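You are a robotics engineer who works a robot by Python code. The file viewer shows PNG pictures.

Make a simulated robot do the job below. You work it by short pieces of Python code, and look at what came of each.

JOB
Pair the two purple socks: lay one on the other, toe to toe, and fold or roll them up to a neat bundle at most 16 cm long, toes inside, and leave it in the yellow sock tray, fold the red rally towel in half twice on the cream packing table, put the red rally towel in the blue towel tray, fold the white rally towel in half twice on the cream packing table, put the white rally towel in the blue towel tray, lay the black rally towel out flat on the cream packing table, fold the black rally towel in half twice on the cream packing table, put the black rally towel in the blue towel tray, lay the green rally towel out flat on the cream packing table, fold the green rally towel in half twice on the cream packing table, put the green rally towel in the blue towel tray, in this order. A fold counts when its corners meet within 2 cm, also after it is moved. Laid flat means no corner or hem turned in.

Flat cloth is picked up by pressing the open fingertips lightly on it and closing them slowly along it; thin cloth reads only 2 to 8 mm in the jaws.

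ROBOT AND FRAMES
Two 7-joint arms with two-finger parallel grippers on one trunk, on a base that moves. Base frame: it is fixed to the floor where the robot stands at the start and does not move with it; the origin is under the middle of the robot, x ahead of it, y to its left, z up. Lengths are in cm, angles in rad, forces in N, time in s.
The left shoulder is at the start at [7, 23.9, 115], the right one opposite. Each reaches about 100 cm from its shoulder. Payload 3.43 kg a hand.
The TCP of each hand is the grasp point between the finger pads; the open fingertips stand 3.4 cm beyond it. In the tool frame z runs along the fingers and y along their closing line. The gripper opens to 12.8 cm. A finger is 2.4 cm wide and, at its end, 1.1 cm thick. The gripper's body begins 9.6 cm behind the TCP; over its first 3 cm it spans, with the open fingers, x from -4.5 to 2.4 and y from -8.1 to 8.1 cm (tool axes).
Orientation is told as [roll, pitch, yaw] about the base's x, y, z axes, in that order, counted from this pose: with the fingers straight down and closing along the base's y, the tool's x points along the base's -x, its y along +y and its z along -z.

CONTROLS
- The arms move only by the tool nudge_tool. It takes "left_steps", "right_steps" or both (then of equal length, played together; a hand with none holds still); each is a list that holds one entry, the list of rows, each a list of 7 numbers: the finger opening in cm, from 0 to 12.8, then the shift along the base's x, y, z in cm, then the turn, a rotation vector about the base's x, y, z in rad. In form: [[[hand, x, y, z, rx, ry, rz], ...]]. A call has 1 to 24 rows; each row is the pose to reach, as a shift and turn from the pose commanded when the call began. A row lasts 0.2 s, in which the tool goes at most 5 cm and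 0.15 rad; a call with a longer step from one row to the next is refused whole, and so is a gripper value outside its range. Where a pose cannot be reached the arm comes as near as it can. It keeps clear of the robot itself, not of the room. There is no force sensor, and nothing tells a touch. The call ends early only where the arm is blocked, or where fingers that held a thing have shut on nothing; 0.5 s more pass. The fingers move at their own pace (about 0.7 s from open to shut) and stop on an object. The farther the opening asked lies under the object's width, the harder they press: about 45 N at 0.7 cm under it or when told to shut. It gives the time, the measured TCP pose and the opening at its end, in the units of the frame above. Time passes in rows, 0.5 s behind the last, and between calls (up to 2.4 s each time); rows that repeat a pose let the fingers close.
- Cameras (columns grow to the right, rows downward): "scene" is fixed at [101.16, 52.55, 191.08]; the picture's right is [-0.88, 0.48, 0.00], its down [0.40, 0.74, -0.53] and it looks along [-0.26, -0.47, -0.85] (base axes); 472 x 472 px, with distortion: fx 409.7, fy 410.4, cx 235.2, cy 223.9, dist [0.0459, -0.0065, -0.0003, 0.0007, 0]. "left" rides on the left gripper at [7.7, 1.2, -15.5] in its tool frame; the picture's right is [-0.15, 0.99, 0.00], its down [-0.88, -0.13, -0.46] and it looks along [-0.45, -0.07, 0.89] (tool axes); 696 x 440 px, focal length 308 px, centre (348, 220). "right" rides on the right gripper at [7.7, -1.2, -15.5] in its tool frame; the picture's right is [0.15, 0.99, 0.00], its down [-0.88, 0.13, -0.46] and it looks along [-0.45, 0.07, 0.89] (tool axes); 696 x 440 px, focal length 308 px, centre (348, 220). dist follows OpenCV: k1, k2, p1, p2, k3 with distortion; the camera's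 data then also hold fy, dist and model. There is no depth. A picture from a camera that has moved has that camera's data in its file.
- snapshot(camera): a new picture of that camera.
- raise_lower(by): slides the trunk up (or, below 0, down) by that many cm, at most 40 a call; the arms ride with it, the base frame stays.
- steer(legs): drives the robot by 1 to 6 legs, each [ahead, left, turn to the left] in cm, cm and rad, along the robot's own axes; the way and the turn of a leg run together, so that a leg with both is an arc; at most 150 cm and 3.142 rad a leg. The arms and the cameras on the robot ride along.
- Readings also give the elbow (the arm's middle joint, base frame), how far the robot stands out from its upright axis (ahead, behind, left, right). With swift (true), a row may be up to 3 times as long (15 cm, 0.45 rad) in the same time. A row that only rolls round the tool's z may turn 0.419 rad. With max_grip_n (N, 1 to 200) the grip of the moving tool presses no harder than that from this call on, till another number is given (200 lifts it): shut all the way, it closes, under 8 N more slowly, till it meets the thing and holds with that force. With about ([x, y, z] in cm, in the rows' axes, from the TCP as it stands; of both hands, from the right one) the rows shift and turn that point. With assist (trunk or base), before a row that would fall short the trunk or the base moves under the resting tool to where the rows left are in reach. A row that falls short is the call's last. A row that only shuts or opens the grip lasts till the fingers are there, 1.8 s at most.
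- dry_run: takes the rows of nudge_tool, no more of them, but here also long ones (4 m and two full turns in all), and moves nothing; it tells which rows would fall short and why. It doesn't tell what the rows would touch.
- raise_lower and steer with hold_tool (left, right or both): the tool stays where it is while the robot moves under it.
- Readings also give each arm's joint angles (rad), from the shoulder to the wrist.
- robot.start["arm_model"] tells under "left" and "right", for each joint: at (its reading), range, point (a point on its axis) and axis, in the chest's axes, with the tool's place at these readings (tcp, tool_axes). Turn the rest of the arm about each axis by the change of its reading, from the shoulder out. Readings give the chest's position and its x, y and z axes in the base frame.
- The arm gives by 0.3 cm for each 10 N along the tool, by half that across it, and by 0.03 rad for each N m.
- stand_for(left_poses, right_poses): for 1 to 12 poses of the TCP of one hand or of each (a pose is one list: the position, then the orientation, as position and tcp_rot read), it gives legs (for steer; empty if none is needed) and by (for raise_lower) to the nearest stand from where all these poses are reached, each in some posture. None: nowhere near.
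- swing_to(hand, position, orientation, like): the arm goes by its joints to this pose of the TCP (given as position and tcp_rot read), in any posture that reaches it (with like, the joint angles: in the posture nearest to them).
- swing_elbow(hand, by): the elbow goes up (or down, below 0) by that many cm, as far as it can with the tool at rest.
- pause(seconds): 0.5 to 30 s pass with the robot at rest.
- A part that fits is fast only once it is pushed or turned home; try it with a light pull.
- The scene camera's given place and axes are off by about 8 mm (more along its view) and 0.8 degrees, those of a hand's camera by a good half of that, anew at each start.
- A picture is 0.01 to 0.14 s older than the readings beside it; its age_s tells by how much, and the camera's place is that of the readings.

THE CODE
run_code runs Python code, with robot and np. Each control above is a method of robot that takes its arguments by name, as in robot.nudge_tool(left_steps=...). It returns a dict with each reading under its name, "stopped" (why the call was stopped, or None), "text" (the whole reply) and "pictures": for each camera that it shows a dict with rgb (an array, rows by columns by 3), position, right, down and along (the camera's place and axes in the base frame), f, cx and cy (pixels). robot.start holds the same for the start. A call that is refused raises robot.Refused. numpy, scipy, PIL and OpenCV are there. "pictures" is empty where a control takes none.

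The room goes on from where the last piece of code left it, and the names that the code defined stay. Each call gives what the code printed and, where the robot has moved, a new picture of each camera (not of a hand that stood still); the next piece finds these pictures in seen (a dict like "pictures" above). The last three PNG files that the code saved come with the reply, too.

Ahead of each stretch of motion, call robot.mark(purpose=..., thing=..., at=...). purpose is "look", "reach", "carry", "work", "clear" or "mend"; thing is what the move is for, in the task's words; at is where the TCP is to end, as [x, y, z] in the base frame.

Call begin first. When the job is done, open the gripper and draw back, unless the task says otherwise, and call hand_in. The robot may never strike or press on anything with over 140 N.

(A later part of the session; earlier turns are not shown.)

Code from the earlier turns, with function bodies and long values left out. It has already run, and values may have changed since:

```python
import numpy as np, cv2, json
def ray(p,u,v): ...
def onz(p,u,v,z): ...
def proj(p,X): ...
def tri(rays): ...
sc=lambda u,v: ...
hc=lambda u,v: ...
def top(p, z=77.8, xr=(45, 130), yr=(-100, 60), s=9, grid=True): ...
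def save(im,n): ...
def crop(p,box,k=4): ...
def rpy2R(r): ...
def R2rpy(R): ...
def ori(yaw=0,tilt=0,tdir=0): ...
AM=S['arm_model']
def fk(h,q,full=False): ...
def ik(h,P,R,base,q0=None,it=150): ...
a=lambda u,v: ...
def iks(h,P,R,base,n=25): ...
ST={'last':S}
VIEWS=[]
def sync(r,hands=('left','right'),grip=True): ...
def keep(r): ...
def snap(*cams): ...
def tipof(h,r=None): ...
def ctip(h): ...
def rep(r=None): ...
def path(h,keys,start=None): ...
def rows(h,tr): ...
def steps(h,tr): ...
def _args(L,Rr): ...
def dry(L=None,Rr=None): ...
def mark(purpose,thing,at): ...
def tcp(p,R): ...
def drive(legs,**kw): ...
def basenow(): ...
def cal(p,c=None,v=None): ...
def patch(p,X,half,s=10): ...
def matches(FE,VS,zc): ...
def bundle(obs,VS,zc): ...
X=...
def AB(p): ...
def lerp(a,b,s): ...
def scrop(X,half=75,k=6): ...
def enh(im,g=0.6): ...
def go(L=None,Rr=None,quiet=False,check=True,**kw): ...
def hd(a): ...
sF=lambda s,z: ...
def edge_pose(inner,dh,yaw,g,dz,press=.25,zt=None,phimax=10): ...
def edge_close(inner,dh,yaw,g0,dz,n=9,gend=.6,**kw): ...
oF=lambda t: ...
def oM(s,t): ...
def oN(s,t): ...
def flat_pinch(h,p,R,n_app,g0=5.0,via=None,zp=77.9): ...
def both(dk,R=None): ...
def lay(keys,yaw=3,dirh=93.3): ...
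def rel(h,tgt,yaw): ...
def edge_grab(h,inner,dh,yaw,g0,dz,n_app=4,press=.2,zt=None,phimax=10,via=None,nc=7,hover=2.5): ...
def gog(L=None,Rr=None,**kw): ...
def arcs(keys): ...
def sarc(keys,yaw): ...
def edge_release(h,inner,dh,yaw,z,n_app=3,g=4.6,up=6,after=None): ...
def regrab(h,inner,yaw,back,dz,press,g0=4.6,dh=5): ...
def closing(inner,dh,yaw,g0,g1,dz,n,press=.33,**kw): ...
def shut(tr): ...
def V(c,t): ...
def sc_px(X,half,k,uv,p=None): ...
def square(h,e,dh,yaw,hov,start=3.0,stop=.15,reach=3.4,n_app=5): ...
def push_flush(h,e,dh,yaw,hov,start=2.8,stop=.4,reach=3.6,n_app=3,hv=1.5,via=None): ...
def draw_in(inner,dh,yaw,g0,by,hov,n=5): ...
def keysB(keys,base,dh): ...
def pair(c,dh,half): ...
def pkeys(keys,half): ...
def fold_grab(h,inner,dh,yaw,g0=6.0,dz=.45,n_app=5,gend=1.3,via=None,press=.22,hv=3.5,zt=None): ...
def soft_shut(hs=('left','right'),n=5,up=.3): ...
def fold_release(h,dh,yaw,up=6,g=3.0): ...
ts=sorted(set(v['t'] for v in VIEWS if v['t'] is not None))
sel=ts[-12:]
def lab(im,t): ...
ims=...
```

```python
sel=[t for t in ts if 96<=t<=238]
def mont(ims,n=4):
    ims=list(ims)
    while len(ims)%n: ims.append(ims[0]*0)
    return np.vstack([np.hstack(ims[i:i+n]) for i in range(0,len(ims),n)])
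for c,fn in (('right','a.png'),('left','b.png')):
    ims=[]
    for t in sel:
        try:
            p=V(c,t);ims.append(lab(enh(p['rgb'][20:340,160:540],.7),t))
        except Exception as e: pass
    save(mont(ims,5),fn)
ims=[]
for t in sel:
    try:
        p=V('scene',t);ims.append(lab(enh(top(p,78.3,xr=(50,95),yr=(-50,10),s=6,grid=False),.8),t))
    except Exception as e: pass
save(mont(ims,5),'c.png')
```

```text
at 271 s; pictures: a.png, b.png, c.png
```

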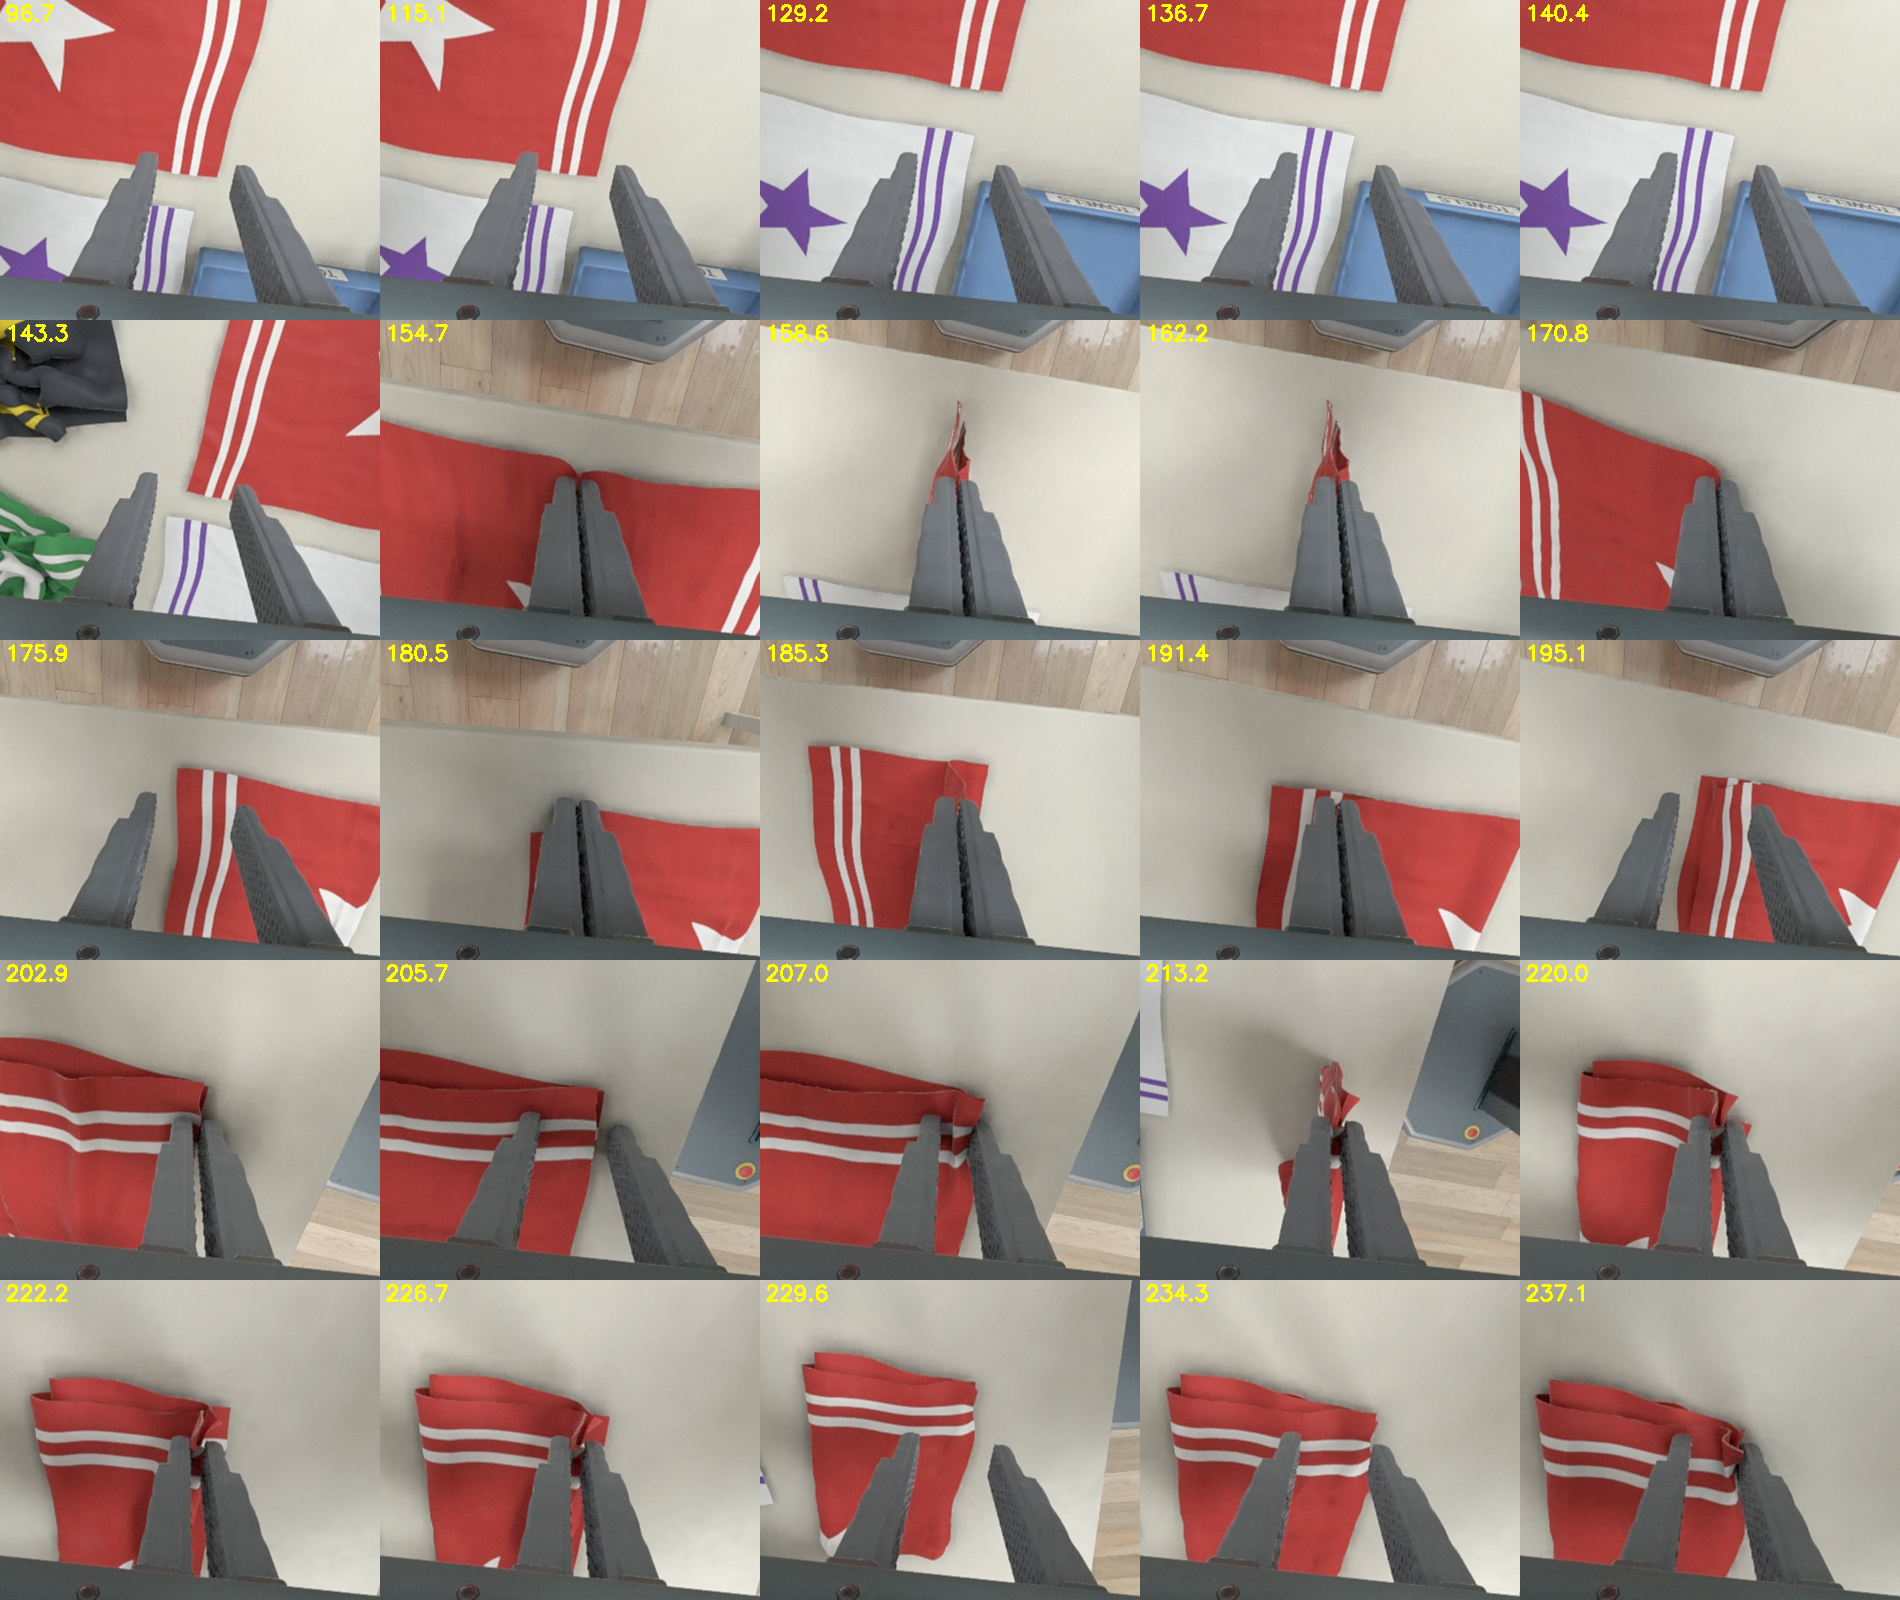

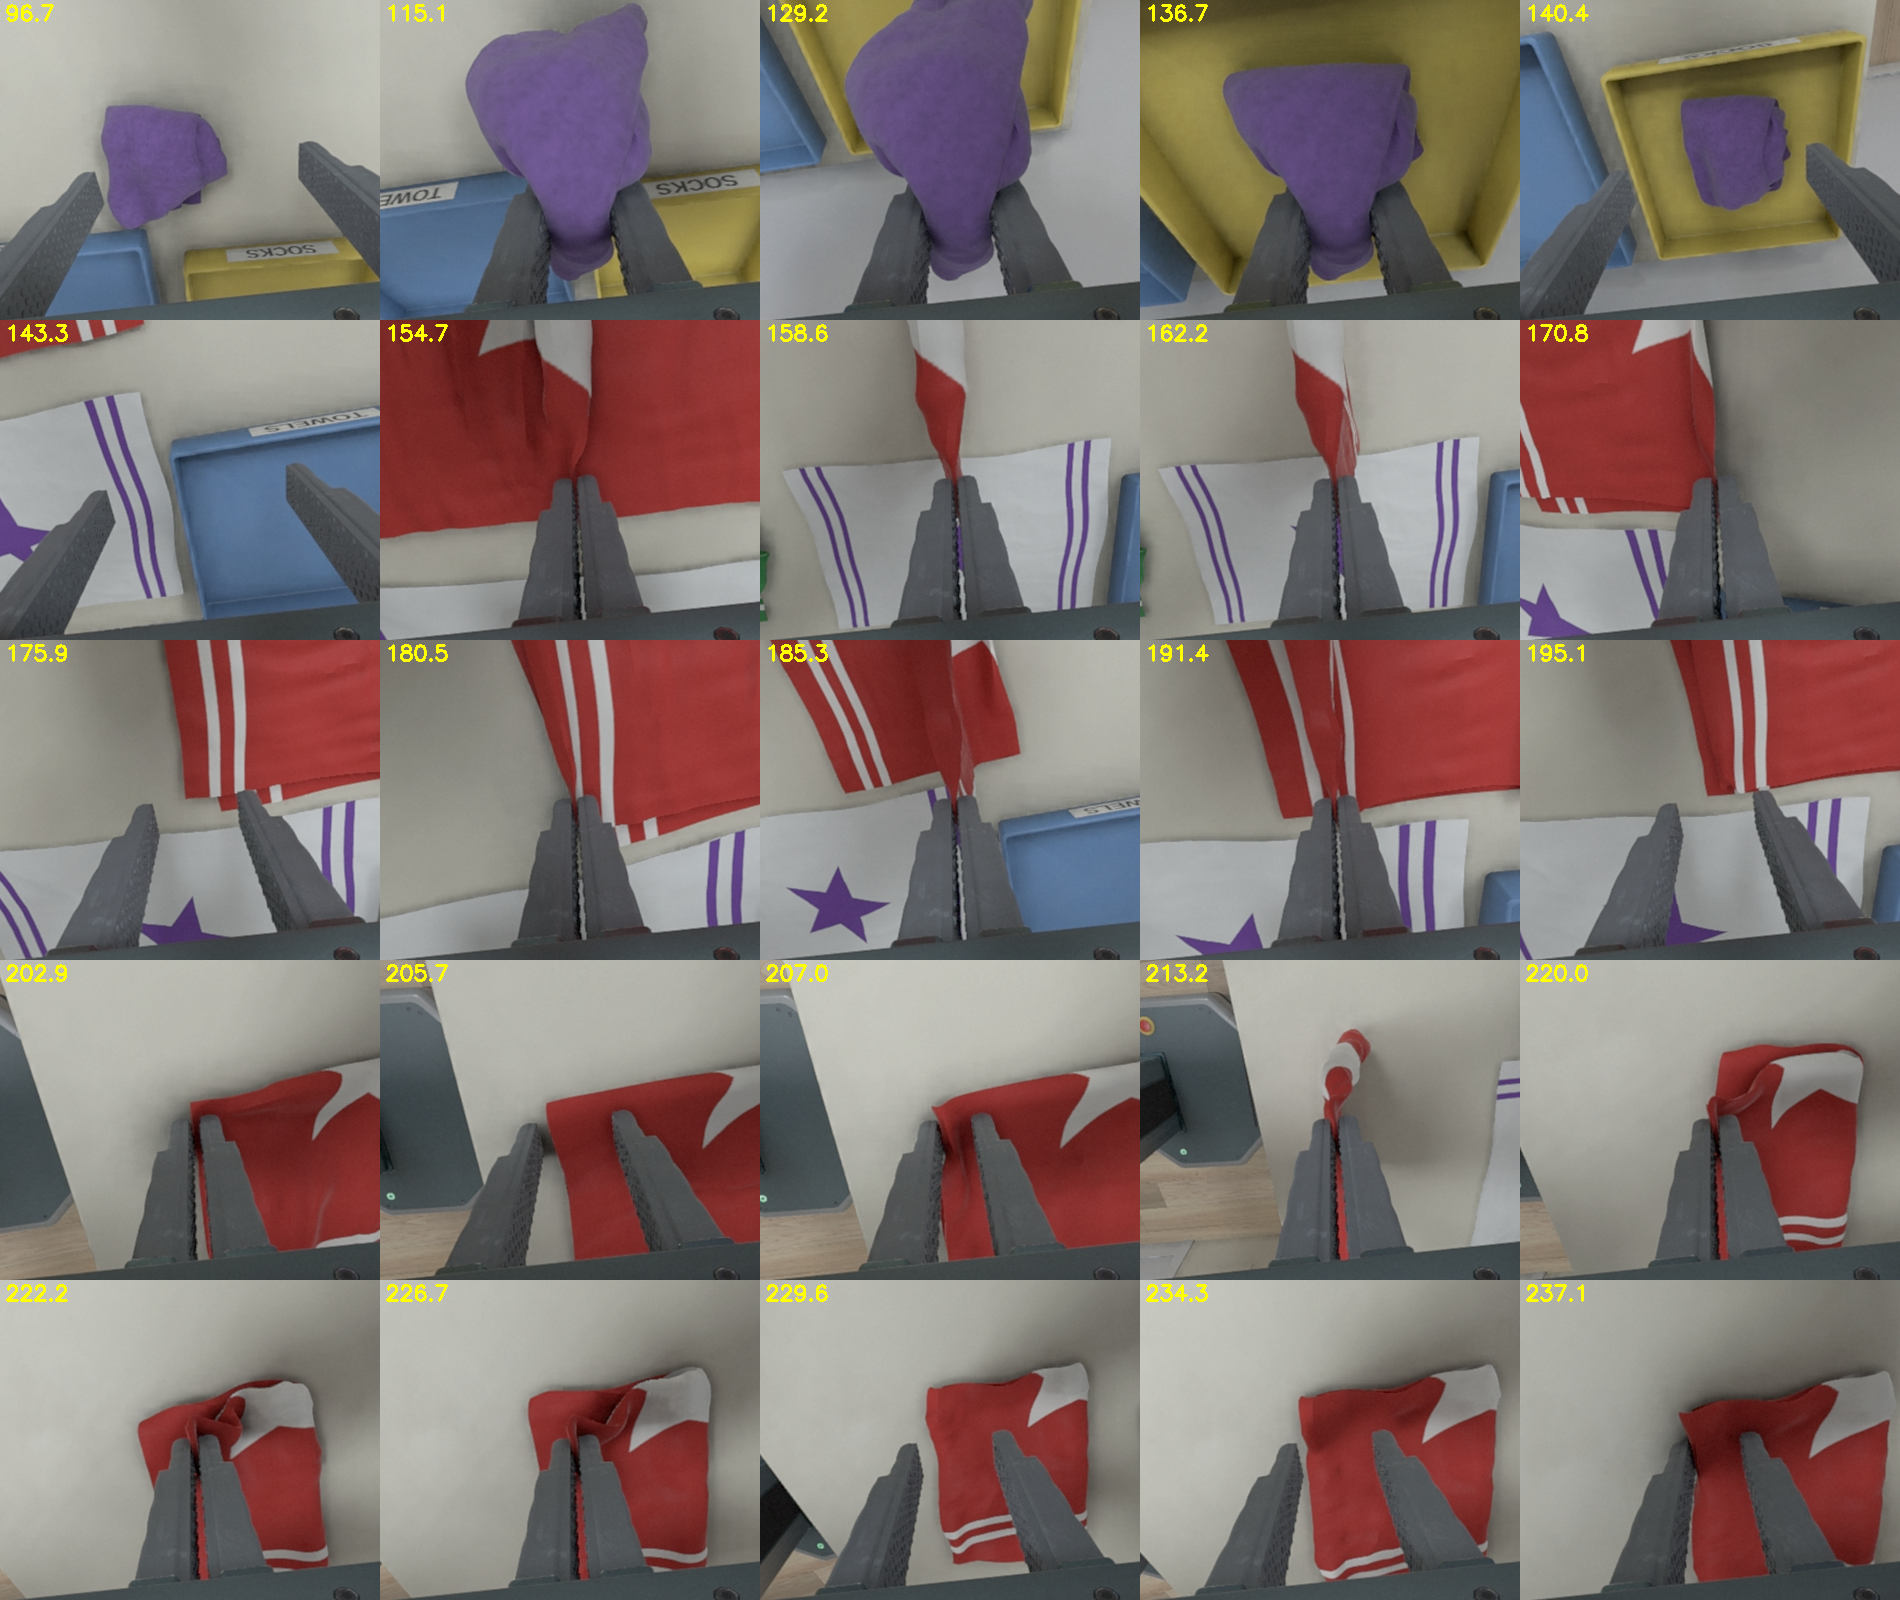

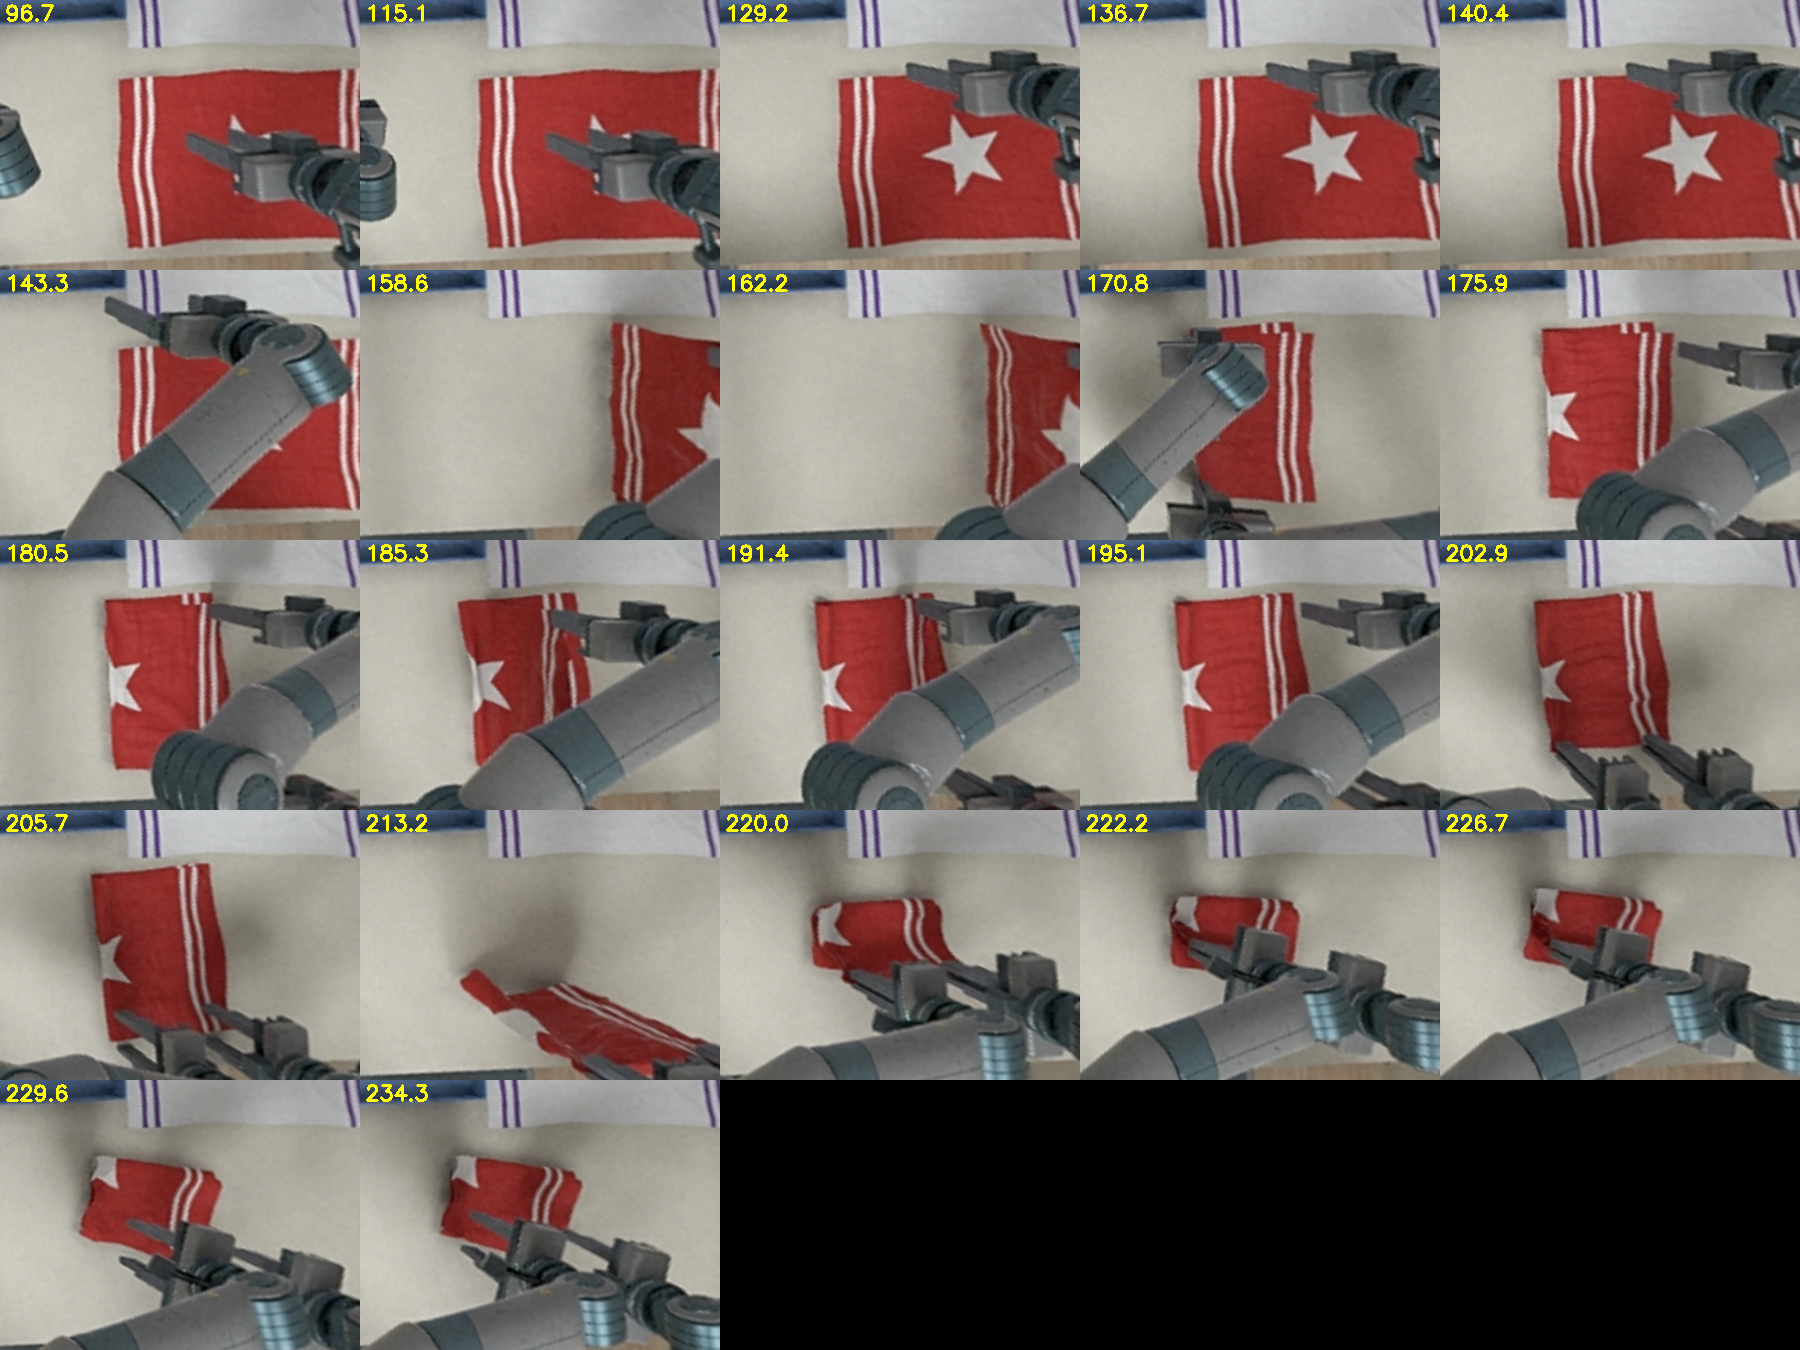

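```python
save(enh(top(V('right',268.0),78.4,xr=(62,88),yr=(-30,-8),s=40),.7),'a.png')
save(enh(top(V('right',271.4),78.3,xr=(62,88),yr=(-30,-8),s=40),.7),'b.png')
print(AM['left']['range'],AM['right']['range'])
rep()
print(V('right',271.4)['position'],V('right',268.0)['position'])
for a,b,n in [((200+185/7,90+212/7),(295+(955-840)/7,90+240/7),'tip'),((200+345/7,90+115/7),(295+(1110-840)/7,90+168/7),'bulge'),((200+168/7,90+665/7),(295+(1020-840)/7,90+548/7),'bump')]:
    print(n,tri([ray(V('right',268.0),*a),ray(V('right',271.4),*b)]))
```

```text
[[-1.15192, 2.96706], [-0.40143, 2.56563], [-2.56563, 2.56563], [0.03491, 2.51327], [-2.86234, 2.86234], [-2.00713, 2.00713], [-3.00197, 3.00197]] [[-1.15192, 2.96706], [-0.40143, 2.56563], [-2.56563, 2.56563], [0.03491, 2.51327], [-2.86234, 2.86234], [-2.00713, 2.00713], [-3.00197, 3.00197]]
t 271.4 stopped None base [18.73, -25.32, -0.004] chest z 114.85
  left tip [70.41 -7.84 87.19] err [ 0.03 -0.03 -0.11] [-0.005  0.002 -0.001] grip 5.01 q [ 1.74  0.71 -1.8   2.1   1.62 -1.4  -0.14] elb [60.1, 24.2, 119.9]
  right tip [ 79.01 -20.46  82.55] err [ 0.01  0.03 -0.06] [0.005 0.001 0.001] grip 8.01 q [ 1.14  0.61 -1.43  1.68  1.99 -0.66 -0.94] elb [59.3, -71.39, 99.9]
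[ 80.42346028 -40.53098343  85.40197942] [ 73.0175438  -28.57947497 106.11319772]
tip (array([ 82.03432241, -22.04642957,  79.0467617 ]), [0.01, 0.01])
bulge (array([ 80.54135335, -23.46376816,  78.69895343]), [0.24, 0.24])
bump (array([ 81.4569782 , -16.81759956,  80.59628094]), [0.1, 0.1])
at 271 s; pictures: a.png, b.png
```

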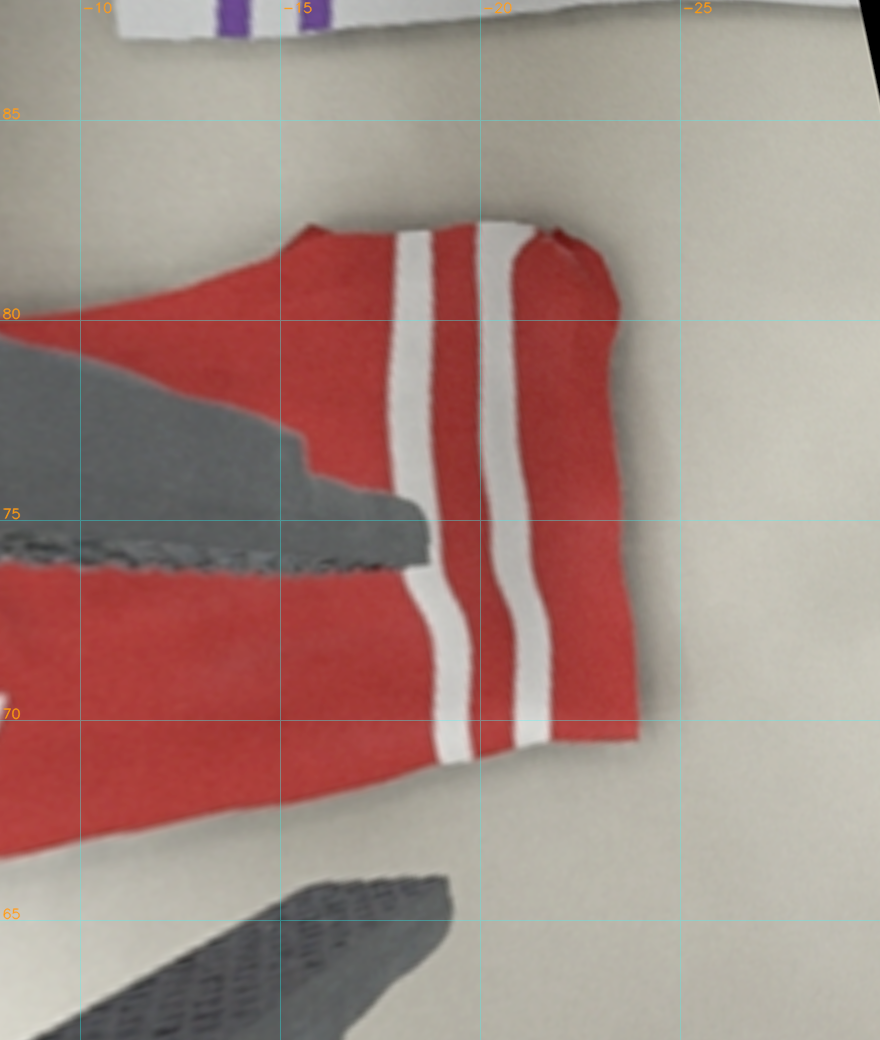

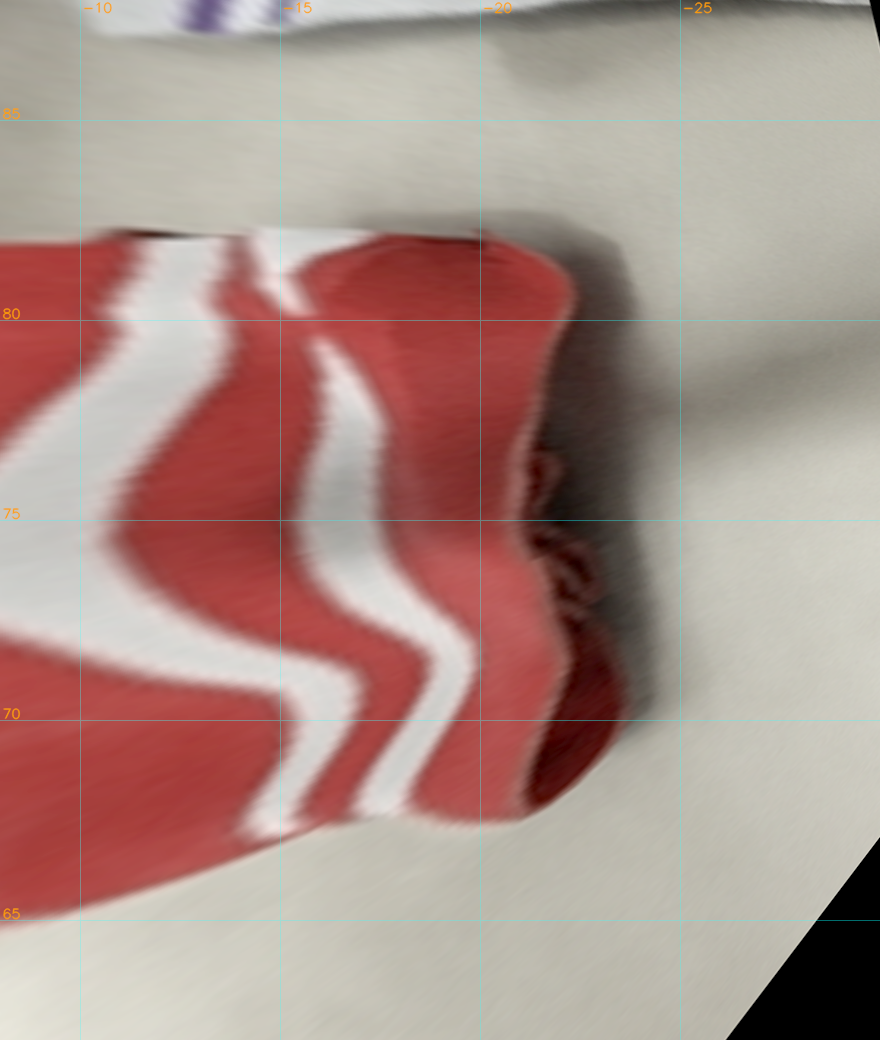

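```python
pr=V('right',271.4)
for q in [(570,200),(800,165),(900,135),(1030,125),(1120,150),(1190,230),(1260,225),(1262,320)]:
    o,d=ray(pr,550-q[0]/6,230-q[1]/6)
    print(q,[(o+d*(y-o[1])/d[1]).round(1) for y in (-5,-8)])
pl=V('left',271.4);print(pl['position'])
save(enh(top(pl,80,xr=(62,88),yr=(-25,3),s=36),.7),'a.png')
save(enh(top(V('scene',271.4),80,xr=(62,88),yr=(-25,3),s=36),.7),'b.png')
```

```text
(570, 200) [array([65.6, -5. , 79.3]), array([66.9, -8. , 79.8])]
(800, 165) [array([70.1, -5. , 80.6]), array([71., -8., 81.])]
(900, 135) [array([72.1, -5. , 81.5]), array([72.8, -8. , 81.8])]
(1030, 125) [array([74.6, -5. , 82. ]), array([75.1, -8. , 82.3])]
(1120, 150) [array([76.4, -5. , 81.7]), array([76.7, -8. , 82. ])]
(1190, 230) [array([77.9, -5. , 80.4]), array([78.1, -8. , 80.8])]
(1260, 225) [array([79.3, -5. , 80.6]), array([79.4, -8. , 81. ])]
(1262, 320) [array([79.5, -5. , 78.8]), array([79.6, -8. , 79.4])]
[ 70.73882229  -0.24567036 105.72195579]
at 271 s; pictures: a.png, b.png
```

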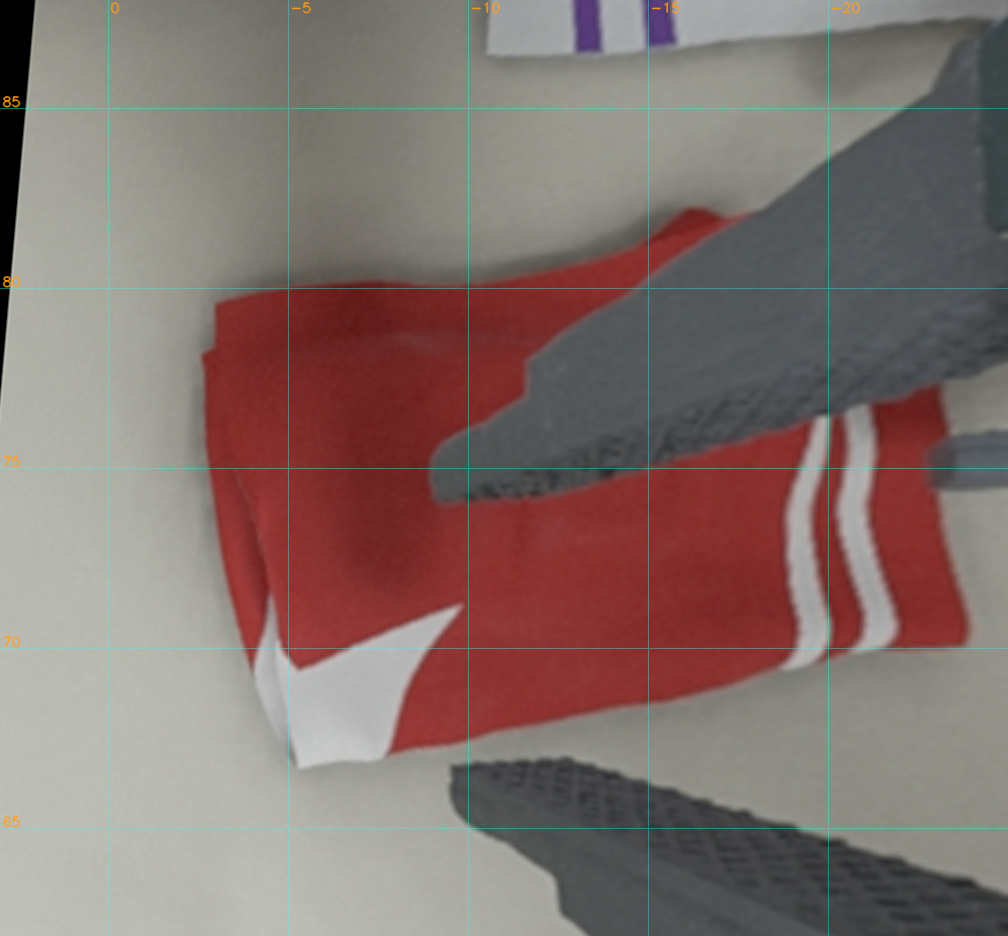

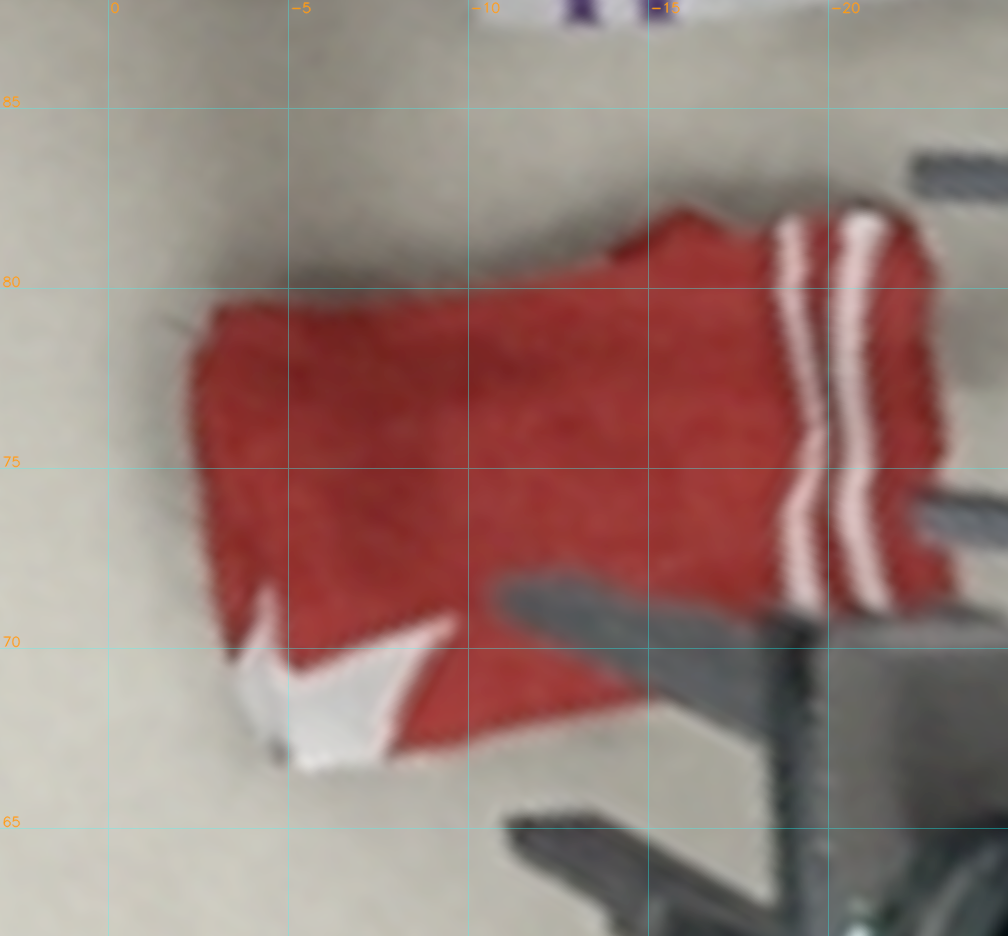

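```python
mark('mend','red rally towel',(75.2,-7,83.5))
R0=ori(-86.5)
L=path('left',[(7,(75.0,-7,83.8),R0,7.5),(4,(75.0,-7,80.1),None,None),(7,(75.2,-7,80.0),None,0.8),(2,(75.2,-7,80.05),None,0.0)])
Rr=path('right',[(4,(77,-27,87),ori(80,48,90),7),(14,(64,-38,93),ori(0),5)])
print(steps('left',L),steps('right',Rr))
go(L,Rr,max_grip_n=20)
snap('scene')
save(enh(ST['left']['rgb']),'a.png')
```

```text
(np.float64(1.22), 0.0) (np.float64(2.28), 0.114)
t 278.0 stopped None base [18.73, -25.32, -0.004] chest z 114.9
  left tip [75.16 -7.03 79.97] err [-0.03 -0.04 -0.08] [ 0.004  0.004 -0.001] grip 1.17 q [ 1.62  0.67 -1.86  1.92  1.52 -1.32 -0.26] elb [61.5, 22.8, 115.79]
  right tip [ 63.95 -37.97  92.97] err [-0.06  0.02 -0.03] [ 0.002 -0.004  0.003] grip 5.1 q [ 1.9   0.61 -1.81  2.25  1.75 -1.37  1.59] elb [60.8, -71.2, 126.4]
at 278 s; pictures: scene, right, left, a.png
```

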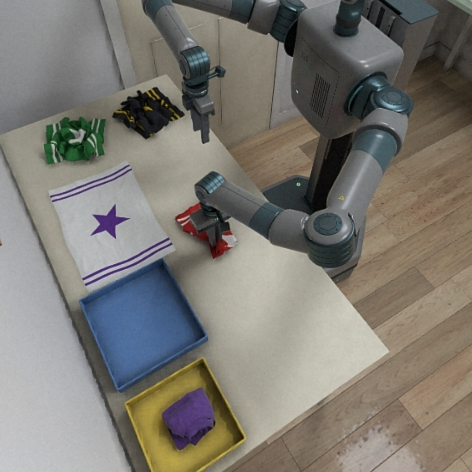

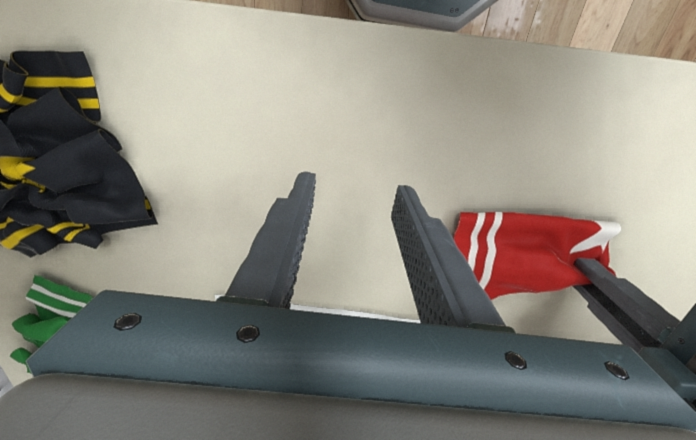

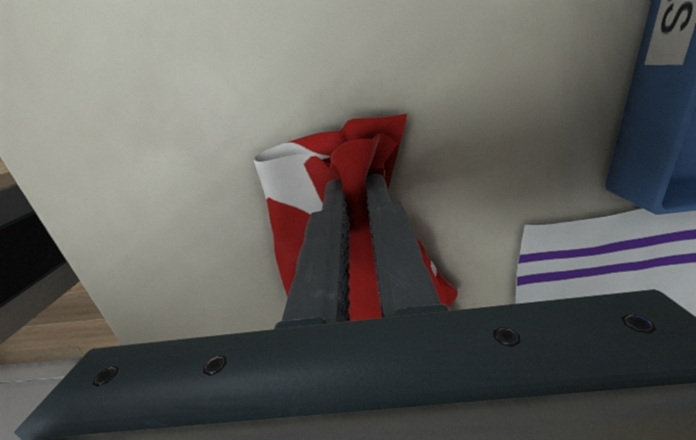

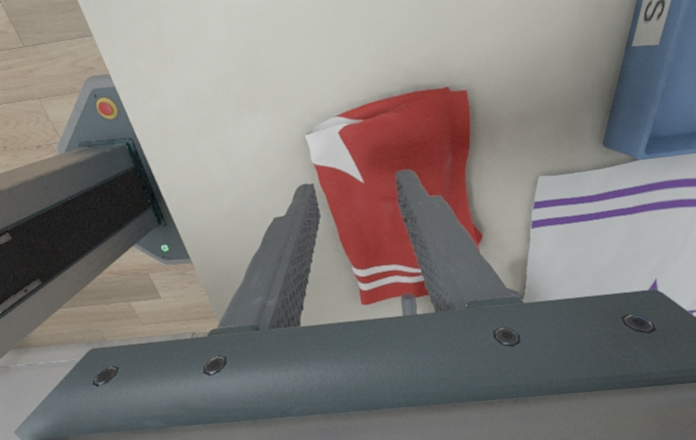

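```python
mark('mend','red rally towel',(67,-8,90))
L=path('left',[(4,(74,-7.2,85),None,None),(5,(67.5,-8,90),None,None)])
go(L,None,max_grip_n=20)
snap()
save(np.hstack([enh(crop(ST['left'],(200,40,520,340),3)),enh(crop(ST['right'],(390,100,690,400),3))]),'a.png')
save(enh(scrop((72,-14,82),60,7)),'b.png')
```

```text
t 280.4 stopped None base [18.73, -25.32, -0.004] chest z 114.83
  left tip [67.52 -7.89 89.92] err [ 0.03  0.12 -0.08] [-0.003  0.003 -0.001] grip 1.17 q [ 1.79  0.73 -1.78  2.18  1.67 -1.43 -0.08] elb [59.3, 24.8, 121.5]
  right tip [ 63.96 -37.97  92.97] err [-0.05  0.02 -0.03] [ 0.002 -0.002  0.002] grip 5.1 q [ 1.91  0.61 -1.81  2.25  1.75 -1.37  1.59] elb [60.8, -71.2, 126.3]
at 281 s; pictures: scene, left, a.png, b.png
```

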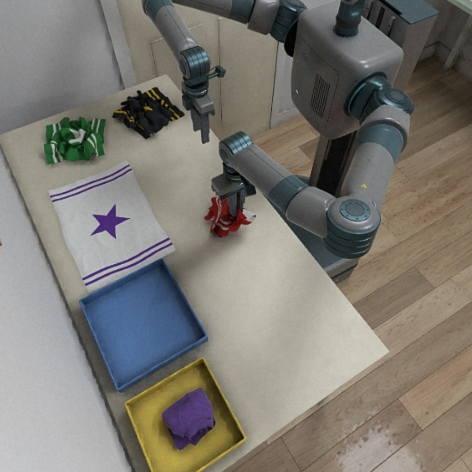

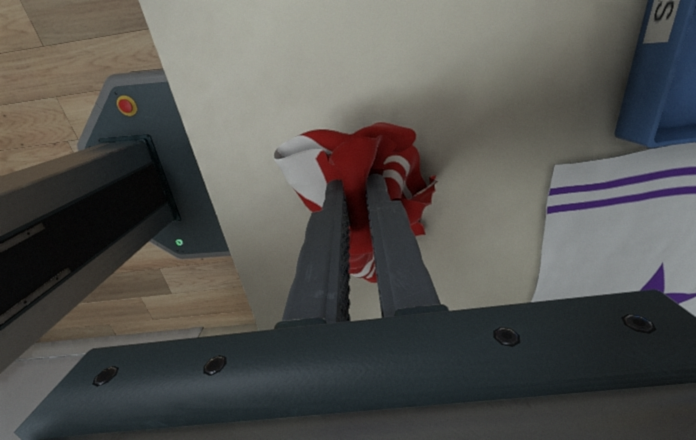

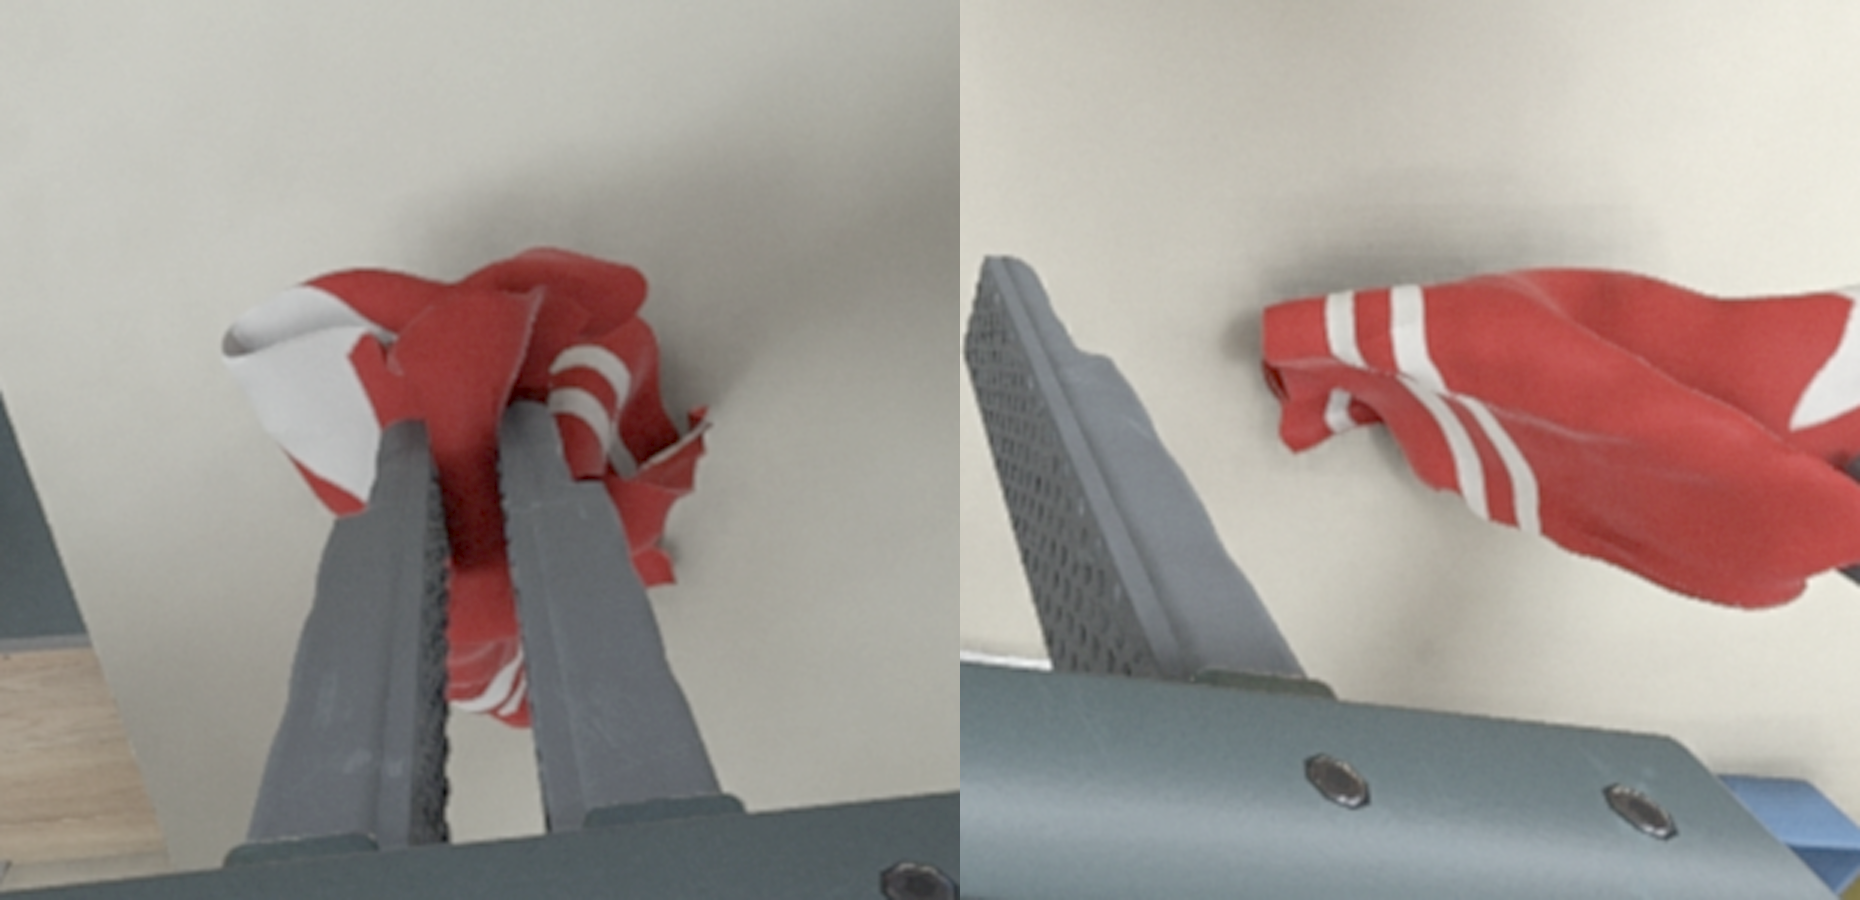

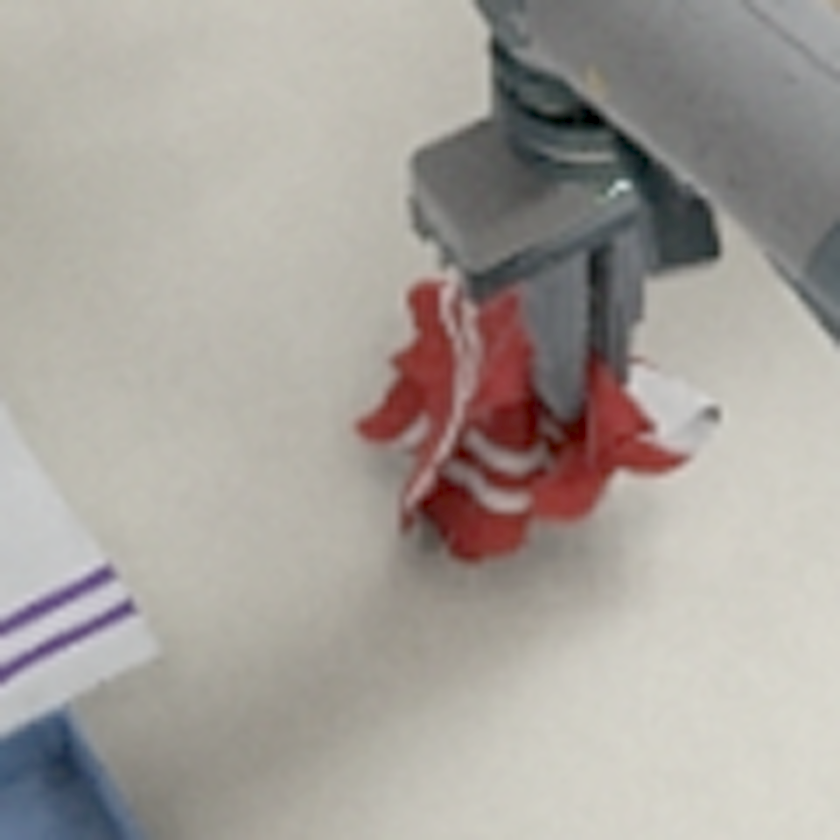

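```python
save(enh(crop(ST['right'],(470,170,696,330),6),.6),'a.png')
save(enh(crop(ST['left'],(340,110,460,260),7),.55),'b.png')
pr=cal(ST['right']);ps=cal(ST['scene']);pl=cal(ST['left'])
print(pr['position'],pl['position'])
u0,v0=proj(ps,(72,-14,82));u0=int(u0)-60;v0=int(v0)-60
for q in [(1295,450),(1265,310),(1280,395),(1440,490)]:
    o,d=ray(pr,390+(q[0]-960)/3,100+q[1]/3)
    print(q,[((X:=o+d*(z-o[2])/d[2]).round(1),((proj(ps,X)-[u0,v0])*7).round(),((proj(pl,X)-[200,40])*3).round()) for z in (78.2,80,82)])
```

```text
[ 56.41889324 -39.37271666 111.83317423] [ 67.87810101  -0.32559497 108.47298327]
(1295, 450) [(array([ 75.1, -16.3,  78.2]), array([348., 459.]), array([682., 534.])), (array([ 74.1, -17.6,  80. ]), array([353., 410.]), array([664., 590.])), (array([ 73. , -18.9,  82. ]), array([359., 355.]), array([643., 656.]))]
(1265, 310) [(array([ 68.9, -20. ,  78.2]), array([429., 350.]), array([519., 631.])), (array([ 68.3, -21. ,  80. ]), array([430., 308.]), array([506., 681.])), (array([ 67.5, -22.2,  82. ]), array([431., 259.]), array([490., 741.]))]
(1280, 395) [(array([ 72.6, -18. ,  78.2]), array([380., 412.]), array([613., 578.])), (array([ 71.7, -19.1,  80. ]), array([384., 365.]), array([597., 632.])), (array([ 70.7, -20.4,  82. ]), array([387., 313.]), array([578., 695.]))]
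(1440, 490) [(array([76.2, -9.2, 78.2]), array([397., 585.]), array([721., 339.])), (array([ 75.1, -10.8,  80. ]), array([400., 528.]), array([700., 406.])), (array([ 73.9, -12.6,  82. ]), array([403., 465.]), array([676., 485.]))]
at 281 s; pictures: a.png, b.png
```

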